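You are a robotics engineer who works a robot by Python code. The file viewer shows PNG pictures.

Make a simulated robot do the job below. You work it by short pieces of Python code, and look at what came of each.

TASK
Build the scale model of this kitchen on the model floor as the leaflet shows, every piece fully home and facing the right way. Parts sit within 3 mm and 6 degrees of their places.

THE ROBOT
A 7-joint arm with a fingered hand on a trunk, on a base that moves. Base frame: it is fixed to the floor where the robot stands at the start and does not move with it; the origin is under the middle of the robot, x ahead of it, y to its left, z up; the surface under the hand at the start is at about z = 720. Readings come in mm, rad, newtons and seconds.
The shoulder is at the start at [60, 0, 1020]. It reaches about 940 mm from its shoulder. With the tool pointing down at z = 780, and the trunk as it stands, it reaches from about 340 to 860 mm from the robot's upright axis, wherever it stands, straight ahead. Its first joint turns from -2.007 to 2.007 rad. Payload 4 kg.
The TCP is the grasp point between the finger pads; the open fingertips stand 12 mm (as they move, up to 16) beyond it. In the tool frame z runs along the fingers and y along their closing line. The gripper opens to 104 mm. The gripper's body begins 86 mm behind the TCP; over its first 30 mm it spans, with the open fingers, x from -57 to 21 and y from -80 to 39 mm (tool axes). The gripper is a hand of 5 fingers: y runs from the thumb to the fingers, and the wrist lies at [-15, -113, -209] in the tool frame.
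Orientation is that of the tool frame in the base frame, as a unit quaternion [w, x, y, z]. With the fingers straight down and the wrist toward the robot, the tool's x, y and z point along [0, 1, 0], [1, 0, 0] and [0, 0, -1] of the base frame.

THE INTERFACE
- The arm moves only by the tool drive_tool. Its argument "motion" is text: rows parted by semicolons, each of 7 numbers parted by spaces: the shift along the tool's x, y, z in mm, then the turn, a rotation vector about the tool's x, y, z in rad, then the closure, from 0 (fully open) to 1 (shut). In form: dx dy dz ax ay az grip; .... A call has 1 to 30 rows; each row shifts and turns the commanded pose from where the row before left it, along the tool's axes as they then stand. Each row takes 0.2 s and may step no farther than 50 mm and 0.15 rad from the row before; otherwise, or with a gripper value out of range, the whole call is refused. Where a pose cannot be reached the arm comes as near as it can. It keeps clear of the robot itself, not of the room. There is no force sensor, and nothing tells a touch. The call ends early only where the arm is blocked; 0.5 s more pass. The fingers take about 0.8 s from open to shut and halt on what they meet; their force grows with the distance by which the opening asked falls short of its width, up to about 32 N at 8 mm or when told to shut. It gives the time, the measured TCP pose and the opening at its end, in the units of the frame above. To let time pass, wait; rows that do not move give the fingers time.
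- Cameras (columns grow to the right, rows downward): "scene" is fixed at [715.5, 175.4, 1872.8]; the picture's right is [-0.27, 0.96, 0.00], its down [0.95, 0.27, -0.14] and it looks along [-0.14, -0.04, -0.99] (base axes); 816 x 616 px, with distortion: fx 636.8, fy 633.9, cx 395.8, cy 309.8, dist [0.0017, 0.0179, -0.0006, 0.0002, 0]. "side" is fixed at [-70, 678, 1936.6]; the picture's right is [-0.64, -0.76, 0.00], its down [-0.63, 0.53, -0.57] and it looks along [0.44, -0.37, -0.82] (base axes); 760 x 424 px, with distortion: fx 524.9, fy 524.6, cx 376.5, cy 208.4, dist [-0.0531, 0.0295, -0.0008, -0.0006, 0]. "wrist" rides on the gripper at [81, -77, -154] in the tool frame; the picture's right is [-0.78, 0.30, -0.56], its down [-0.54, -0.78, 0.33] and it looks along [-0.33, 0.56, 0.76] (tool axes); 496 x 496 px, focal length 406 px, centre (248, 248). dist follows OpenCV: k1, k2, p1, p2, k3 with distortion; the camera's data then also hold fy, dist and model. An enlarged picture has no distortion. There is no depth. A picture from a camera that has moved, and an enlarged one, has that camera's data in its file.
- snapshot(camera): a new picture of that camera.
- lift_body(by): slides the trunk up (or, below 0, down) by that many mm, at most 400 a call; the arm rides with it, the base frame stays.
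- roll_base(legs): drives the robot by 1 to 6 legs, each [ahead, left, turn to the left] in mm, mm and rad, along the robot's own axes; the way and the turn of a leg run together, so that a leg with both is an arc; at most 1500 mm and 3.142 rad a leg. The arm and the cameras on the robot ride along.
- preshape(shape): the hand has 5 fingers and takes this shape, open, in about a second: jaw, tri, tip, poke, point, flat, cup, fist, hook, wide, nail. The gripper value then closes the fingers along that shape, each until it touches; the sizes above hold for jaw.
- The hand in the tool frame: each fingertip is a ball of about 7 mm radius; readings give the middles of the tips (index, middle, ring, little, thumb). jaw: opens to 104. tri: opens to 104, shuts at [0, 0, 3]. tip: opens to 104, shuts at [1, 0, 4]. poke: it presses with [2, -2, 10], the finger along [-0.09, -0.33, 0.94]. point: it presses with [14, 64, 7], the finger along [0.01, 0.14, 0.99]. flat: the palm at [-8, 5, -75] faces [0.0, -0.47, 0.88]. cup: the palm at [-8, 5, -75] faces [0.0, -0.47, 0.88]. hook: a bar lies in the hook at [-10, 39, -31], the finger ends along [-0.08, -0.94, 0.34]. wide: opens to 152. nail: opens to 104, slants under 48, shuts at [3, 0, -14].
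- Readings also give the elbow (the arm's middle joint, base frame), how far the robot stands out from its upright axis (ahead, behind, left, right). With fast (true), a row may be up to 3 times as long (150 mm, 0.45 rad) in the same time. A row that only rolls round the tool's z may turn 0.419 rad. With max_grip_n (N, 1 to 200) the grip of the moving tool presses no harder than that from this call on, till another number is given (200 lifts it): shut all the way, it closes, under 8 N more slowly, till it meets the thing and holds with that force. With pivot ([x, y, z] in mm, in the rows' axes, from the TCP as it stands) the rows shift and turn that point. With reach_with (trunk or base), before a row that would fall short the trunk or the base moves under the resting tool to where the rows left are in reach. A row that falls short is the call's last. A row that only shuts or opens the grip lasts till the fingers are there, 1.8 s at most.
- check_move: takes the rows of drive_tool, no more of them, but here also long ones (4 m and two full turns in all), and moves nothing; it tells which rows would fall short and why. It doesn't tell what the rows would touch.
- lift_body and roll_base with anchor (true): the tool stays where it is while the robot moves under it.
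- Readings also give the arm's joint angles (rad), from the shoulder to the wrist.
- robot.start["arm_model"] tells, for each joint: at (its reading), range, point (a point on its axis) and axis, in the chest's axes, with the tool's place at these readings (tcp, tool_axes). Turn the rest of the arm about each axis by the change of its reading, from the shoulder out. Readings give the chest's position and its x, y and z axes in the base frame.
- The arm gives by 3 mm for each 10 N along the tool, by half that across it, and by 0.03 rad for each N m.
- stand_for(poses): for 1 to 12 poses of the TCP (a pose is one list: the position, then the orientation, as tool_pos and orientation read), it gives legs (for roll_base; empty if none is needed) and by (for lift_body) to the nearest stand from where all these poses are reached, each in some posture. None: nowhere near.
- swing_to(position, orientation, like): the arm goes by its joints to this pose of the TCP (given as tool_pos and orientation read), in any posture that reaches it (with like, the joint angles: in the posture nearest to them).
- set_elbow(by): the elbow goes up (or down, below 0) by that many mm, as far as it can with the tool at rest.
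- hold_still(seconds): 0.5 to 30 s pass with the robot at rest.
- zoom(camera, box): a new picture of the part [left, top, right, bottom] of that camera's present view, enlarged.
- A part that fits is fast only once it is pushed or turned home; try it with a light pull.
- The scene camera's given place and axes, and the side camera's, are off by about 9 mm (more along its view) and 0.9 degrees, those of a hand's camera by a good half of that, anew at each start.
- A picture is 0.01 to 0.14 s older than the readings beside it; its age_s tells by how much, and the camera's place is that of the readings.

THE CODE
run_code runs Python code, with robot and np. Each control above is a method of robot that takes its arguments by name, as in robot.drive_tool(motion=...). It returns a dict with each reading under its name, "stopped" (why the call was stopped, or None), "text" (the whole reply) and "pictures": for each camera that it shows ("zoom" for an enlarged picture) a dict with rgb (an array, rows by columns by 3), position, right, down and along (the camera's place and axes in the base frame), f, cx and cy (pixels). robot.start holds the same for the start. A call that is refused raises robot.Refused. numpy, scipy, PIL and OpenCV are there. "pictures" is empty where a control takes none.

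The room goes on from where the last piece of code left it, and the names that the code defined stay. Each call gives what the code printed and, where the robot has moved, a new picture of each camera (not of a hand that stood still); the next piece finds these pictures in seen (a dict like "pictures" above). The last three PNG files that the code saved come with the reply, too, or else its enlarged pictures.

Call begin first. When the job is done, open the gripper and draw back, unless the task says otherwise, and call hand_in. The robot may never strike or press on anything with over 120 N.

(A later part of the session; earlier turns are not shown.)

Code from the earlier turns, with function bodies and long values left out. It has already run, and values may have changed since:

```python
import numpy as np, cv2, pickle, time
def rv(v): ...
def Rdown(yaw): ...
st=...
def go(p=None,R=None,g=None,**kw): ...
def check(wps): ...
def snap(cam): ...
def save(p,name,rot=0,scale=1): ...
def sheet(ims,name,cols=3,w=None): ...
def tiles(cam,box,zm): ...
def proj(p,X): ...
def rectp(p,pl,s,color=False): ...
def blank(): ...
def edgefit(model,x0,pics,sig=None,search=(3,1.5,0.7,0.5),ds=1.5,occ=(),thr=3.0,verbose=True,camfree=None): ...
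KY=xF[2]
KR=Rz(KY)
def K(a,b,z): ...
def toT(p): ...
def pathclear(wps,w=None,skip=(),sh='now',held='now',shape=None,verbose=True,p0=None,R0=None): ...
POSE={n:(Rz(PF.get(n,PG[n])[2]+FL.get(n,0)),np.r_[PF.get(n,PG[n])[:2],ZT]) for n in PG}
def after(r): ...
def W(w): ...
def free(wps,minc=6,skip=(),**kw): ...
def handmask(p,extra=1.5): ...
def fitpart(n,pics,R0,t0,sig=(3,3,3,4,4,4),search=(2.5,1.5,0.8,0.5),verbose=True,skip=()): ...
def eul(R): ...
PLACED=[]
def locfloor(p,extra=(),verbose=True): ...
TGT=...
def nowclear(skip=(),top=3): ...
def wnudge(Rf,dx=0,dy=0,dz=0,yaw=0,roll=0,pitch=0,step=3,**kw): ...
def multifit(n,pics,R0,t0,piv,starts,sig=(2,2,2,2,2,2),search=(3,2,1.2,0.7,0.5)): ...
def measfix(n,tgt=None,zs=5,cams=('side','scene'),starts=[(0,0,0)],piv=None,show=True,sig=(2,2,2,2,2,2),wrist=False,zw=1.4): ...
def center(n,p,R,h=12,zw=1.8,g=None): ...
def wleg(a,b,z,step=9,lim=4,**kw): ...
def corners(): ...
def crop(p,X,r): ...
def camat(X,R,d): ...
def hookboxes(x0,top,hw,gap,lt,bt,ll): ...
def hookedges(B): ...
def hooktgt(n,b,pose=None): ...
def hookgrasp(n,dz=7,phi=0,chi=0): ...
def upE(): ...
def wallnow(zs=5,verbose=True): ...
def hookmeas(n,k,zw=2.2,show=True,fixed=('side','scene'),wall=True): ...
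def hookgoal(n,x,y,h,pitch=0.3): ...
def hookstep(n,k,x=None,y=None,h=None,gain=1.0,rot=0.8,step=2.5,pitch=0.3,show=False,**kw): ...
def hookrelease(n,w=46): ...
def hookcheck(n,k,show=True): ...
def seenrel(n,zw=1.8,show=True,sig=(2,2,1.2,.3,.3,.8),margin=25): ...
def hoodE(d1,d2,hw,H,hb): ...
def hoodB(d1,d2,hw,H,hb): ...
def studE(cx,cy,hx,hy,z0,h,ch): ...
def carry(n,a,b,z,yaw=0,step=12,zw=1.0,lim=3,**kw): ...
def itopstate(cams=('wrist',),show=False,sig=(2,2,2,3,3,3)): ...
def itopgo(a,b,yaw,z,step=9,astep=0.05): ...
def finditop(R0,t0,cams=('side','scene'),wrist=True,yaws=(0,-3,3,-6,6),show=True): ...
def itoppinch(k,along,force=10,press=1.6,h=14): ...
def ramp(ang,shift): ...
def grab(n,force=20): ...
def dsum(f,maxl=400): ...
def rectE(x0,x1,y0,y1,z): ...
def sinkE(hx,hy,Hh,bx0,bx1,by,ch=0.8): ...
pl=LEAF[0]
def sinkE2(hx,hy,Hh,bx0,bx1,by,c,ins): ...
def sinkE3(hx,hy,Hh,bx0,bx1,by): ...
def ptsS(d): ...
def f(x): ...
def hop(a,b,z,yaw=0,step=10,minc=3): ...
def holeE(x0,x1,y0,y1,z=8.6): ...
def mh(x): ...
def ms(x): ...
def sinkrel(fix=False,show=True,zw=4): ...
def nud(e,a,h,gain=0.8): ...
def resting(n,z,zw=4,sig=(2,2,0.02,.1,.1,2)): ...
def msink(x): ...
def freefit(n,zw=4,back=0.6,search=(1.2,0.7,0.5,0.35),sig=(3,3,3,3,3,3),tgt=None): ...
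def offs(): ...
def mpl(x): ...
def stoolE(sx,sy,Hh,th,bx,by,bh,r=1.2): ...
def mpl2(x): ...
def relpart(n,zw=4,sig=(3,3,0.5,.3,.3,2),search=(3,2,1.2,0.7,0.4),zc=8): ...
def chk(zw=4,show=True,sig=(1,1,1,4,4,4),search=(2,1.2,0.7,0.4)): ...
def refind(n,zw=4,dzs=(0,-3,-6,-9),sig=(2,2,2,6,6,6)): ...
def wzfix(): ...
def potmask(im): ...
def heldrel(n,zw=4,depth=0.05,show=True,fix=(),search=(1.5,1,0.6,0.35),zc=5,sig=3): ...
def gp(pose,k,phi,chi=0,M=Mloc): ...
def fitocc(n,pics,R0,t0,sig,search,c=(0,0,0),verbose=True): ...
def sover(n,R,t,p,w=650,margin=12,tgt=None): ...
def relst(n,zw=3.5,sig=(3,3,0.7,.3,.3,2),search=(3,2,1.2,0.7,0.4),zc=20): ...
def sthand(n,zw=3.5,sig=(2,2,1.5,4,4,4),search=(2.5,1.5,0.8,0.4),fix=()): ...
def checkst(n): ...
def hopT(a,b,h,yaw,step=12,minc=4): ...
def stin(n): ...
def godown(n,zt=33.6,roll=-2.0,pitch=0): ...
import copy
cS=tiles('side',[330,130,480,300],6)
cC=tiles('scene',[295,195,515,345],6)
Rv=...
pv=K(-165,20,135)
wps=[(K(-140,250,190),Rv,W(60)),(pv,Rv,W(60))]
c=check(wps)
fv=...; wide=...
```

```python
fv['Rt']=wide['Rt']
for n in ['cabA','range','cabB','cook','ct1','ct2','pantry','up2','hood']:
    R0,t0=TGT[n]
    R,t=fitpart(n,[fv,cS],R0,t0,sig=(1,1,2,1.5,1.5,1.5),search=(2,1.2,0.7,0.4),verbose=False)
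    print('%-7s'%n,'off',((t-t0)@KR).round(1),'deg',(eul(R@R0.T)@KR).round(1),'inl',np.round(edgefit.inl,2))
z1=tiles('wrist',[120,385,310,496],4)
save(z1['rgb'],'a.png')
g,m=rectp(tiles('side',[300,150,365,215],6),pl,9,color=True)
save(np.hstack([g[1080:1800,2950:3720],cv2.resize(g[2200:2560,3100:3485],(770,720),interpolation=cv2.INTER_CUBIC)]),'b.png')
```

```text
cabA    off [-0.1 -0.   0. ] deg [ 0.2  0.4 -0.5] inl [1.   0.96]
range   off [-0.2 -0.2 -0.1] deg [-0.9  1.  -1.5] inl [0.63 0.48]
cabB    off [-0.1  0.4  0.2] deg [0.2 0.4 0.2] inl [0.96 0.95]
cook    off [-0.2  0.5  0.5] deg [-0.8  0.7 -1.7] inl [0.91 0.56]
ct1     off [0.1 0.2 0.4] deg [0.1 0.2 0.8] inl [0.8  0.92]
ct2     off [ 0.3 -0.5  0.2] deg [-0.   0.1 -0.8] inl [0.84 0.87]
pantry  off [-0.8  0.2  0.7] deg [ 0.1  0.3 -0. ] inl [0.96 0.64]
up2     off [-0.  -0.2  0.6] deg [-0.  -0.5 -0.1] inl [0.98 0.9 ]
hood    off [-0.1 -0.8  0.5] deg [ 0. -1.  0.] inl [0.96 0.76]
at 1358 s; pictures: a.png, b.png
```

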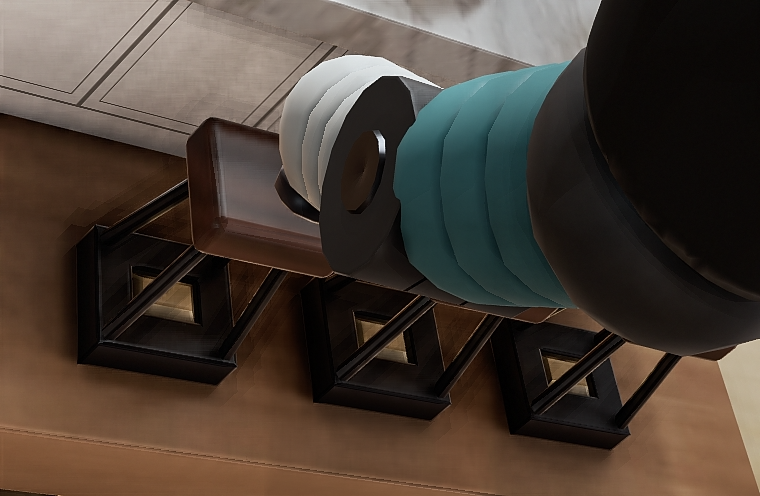

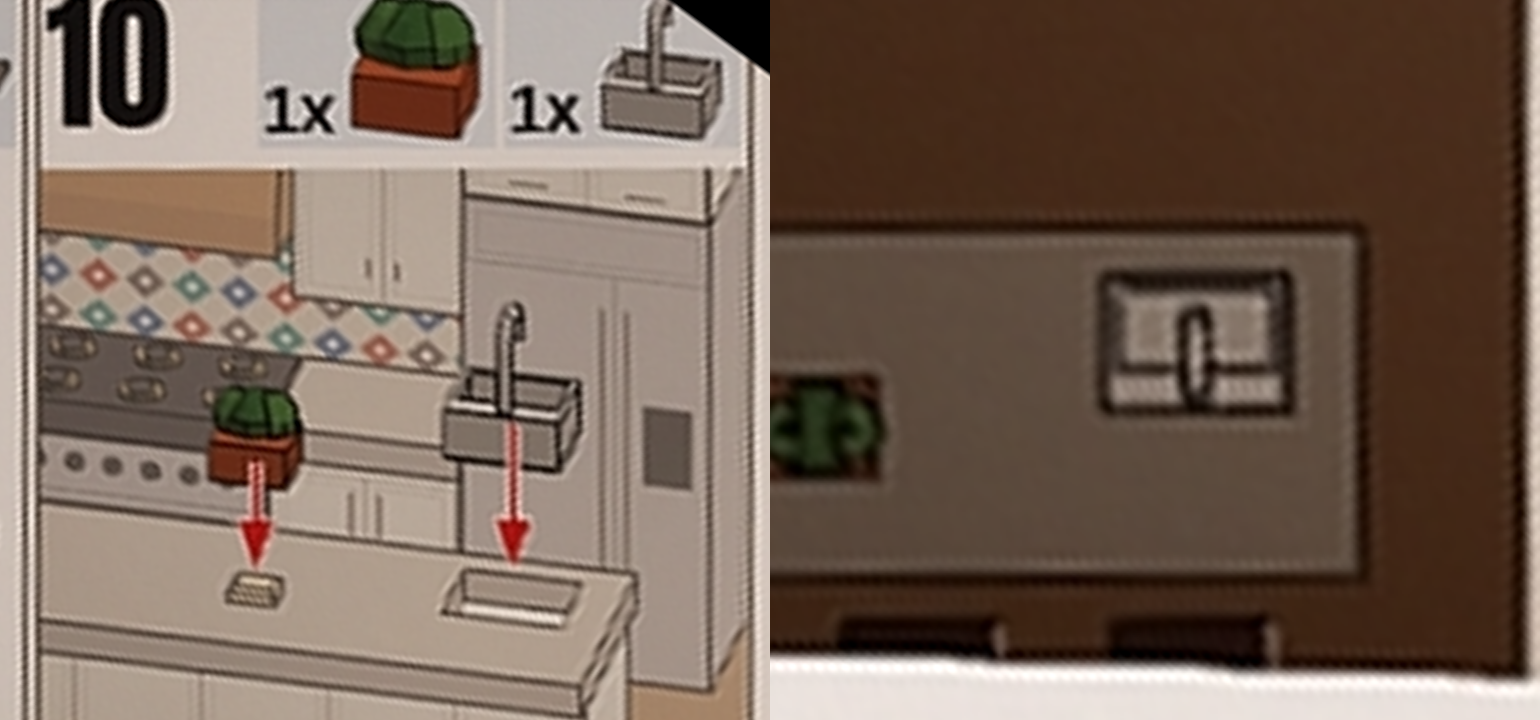

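```python
wps=[(K(-150,250,200),Rv,W(60)),(K(-110,420,220),Rdown(0),0.0)]
c=check(wps)
free(wps,minc=20,quiet=True)
after(robot.roll_base(legs=[[-200,0,0]]))
after(robot.hold_still(seconds=2))
print(st.r['gripper_width'],toT(st.p),nowclear())
cS2=tiles('side',[330,130,480,300],6); cC2=tiles('scene',[295,195,515,345],6)
for n in ['fridge','pantry','ofc','up1','up2','hood','island','itop','sink','plant']:
    R0,t0=TGT[n]
    R,t=fitpart(n,[cS2,cC2],R0,t0,sig=(2,2,2,1.5,1.5,1.5),search=(2.5,1.5,0.8,0.5),verbose=False)
    print('%-7s'%n,'off',((t-t0)@KR).round(1),'deg',(eul(R@R0.T)@KR).round(1))
for n in ('stool1','stool2','stool3'): checkst(n)
wallnow()
save(cS2['rgb'],'a.png')
s0=robot.start['pictures']
sheet([s0['scene']['rgb'],snap('scene')['rgb'],s0['side']['rgb'],snap('side')['rgb']],'b.png',cols=2)
```

```text
every row is in reach
fingertips at the last pose, as now bent (base frame): [[403.0, 537.0, 954.0], [362.0, 528.0, 1005.0], [359.0, 512.0, 1014.0], [358.0, 500.0, 1019.0], [328.0, 537.0, 955.0]]
clear [(78.8, 'itop/hand'), (90.3, 'stool3/hand'), (91.5, 'plant/hand'), (97.4, 'island/hand')]
93.7 [273.98 443.06 957.5 ] [(231.0, 'table/hand'), (328.4, 'floor/hand'), (342.1, 'pucks/hand')]
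fridge  off [-0.7  0.4  1.1] deg [0.1 0.1 0.2]
pantry  off [-0.5  0.2  0.6] deg [ 0.1  0.1 -0. ]
ofc     off [0.1 0.2 0.6] deg [ 0.1 -0.4 -0.1]
up1     off [-0.  -0.2  0.5] deg [ 0.1 -0.4 -0.1]
up2     off [ 0.1 -0.3  0.6] deg [-0.  -0.6 -0.1]
hood    off [-0.1 -0.8  0.5] deg [-0.1 -1.1  0.1]
island  off [-0.2  0.2 -0.1] deg [0.1 0.4 0.1]
itop    off [ 0.5 -0.3  0.7] deg [0.  0.2 0.1]
sink    off [-0.1  0.2 -0.6] deg [-0.5 -0.4  0.2]
plant   off [ 0.4 -0.2 -0.1] deg [-0.1 -0.9  0.1]
fit [-0.2  -0.56 -0.13 -0.25  0.05  0.39] sd [0.11 0.11 0.13 0.2  0.19 0.3 ] inl si:91/148 sc:80/98
stool1 off [-0.3  -0.51 -0.13] deg [-0.23  0.09  0.39]
fit [-0.29 -0.56 -0.12 -0.66 -0.    0.45] sd [0.11 0.11 0.14 0.22 0.19 0.32] inl si:84/146 sc:82/90
stool2 off [-0.39 -0.5  -0.12] deg [-0.65  0.12  0.45]
fit [-0.23 -0.15 -0.06 -0.65 -0.31  0.2 ] sd [0.12 0.11 0.15 0.21 0.2  0.34] inl si:91/162 sc:79/107
stool3 off [-0.26 -0.1  -0.06] deg [-0.69 -0.19  0.2 ]
wall [ 21.88  -4.67 -11.48] [ 0.04 -0.37 -0.05] inl 0.94
at 1372 s; pictures: scene, wrist, side, a.png, b.png
```

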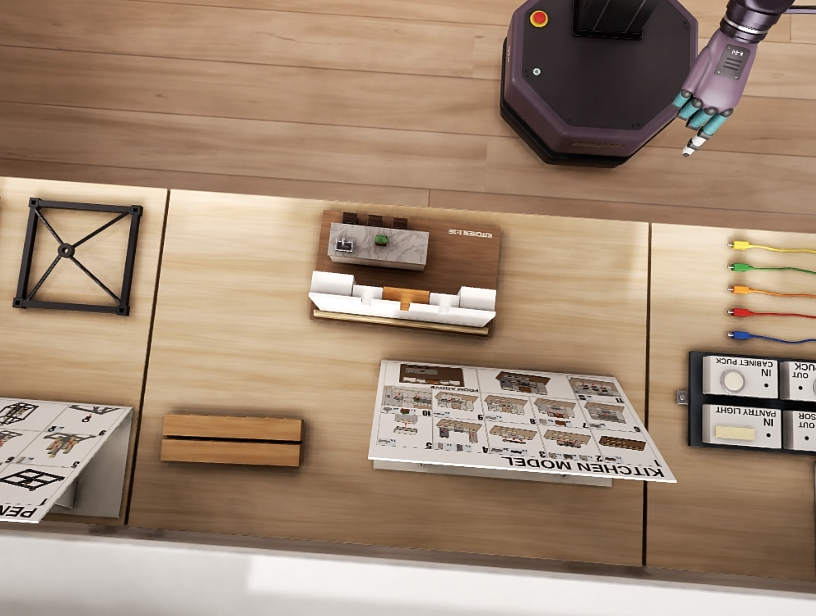

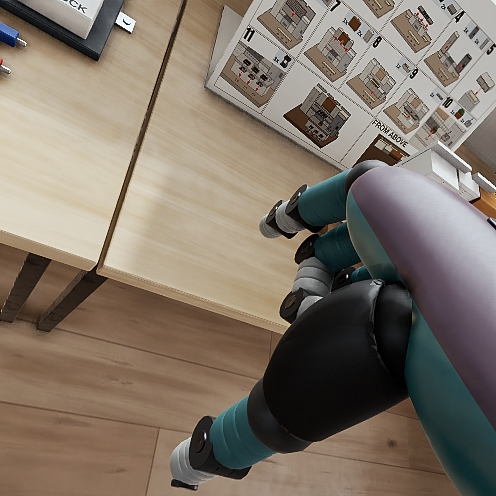

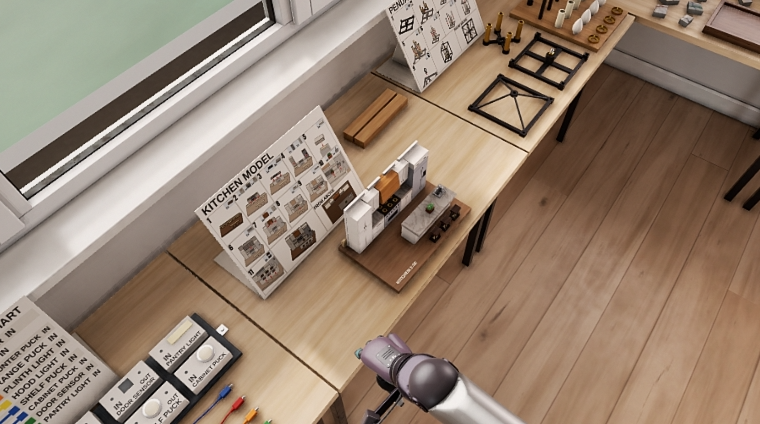

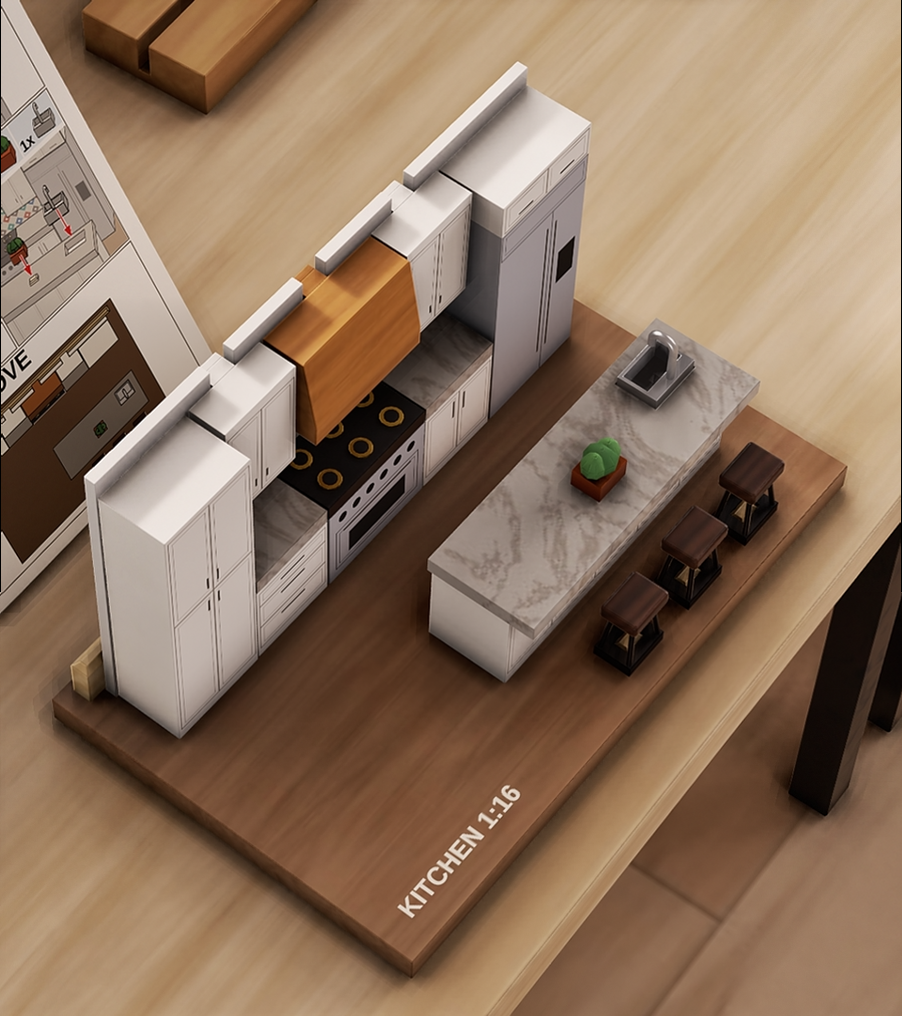

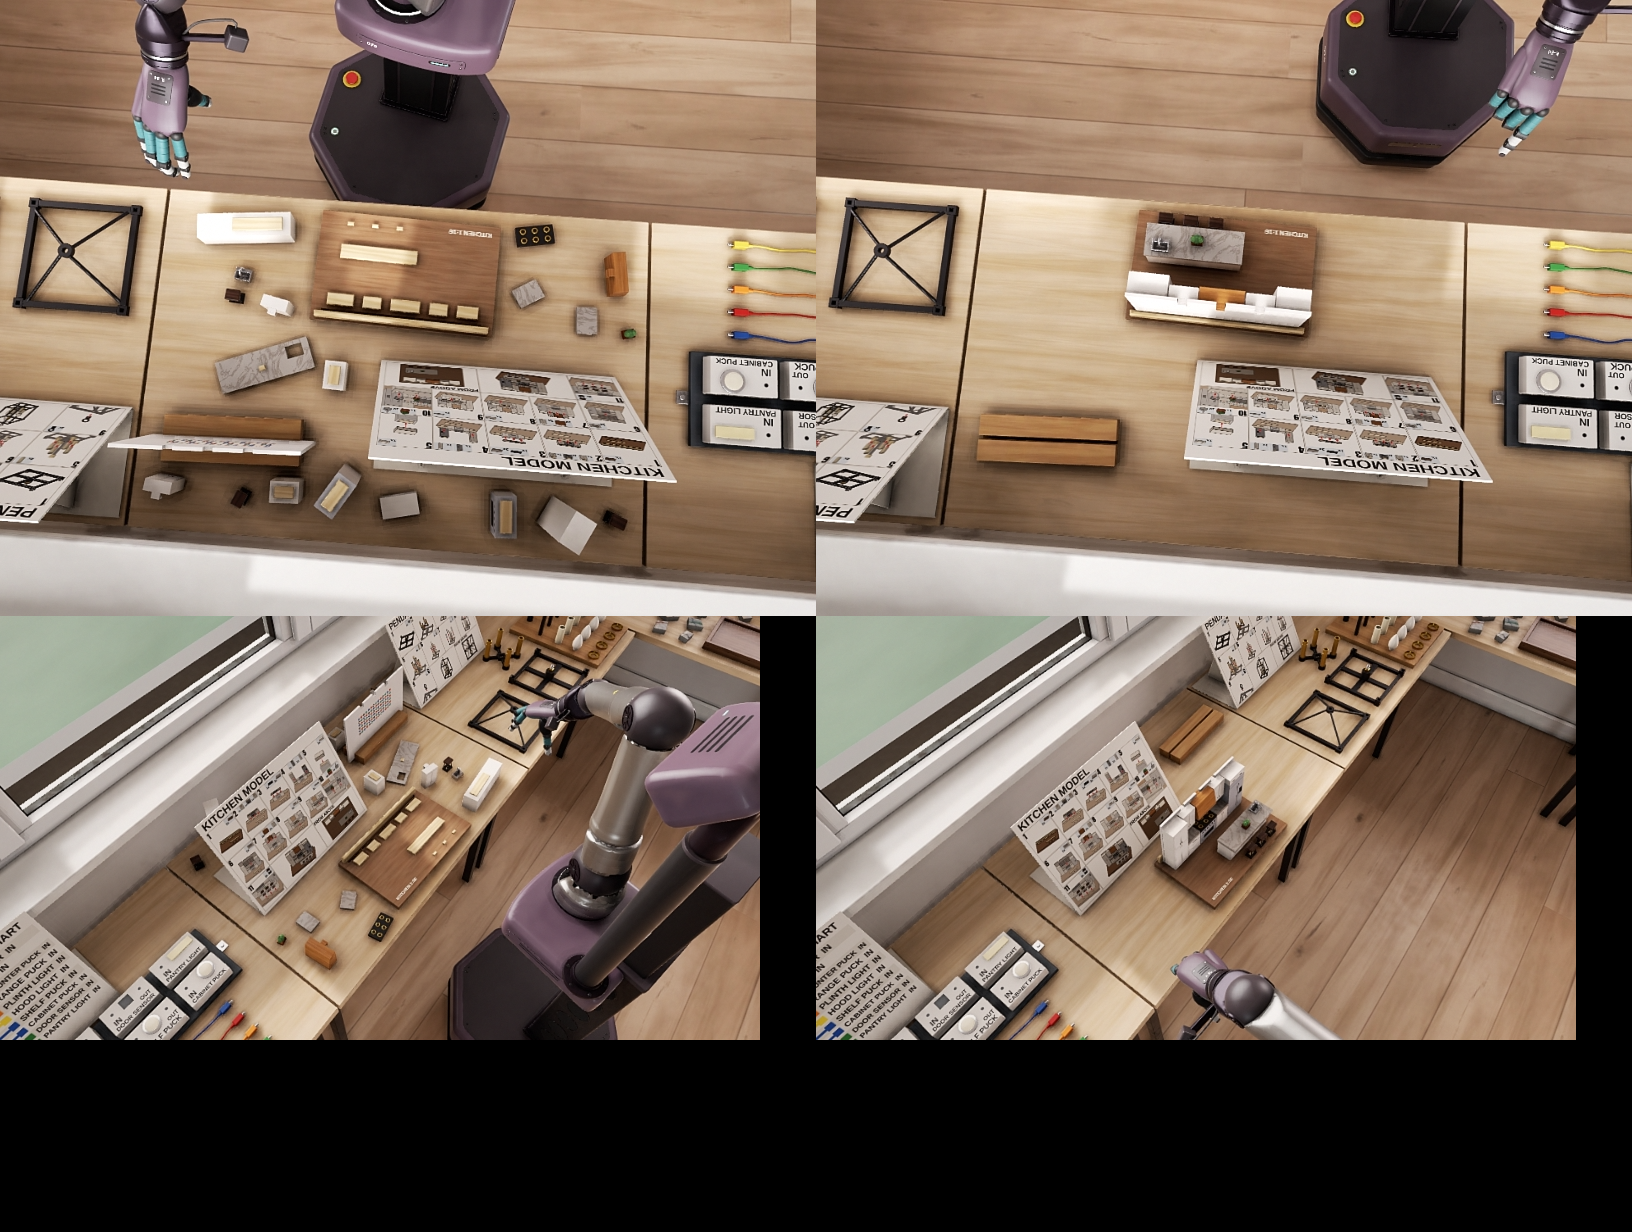

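Request:
hand_in()

```text
Handed in.
```

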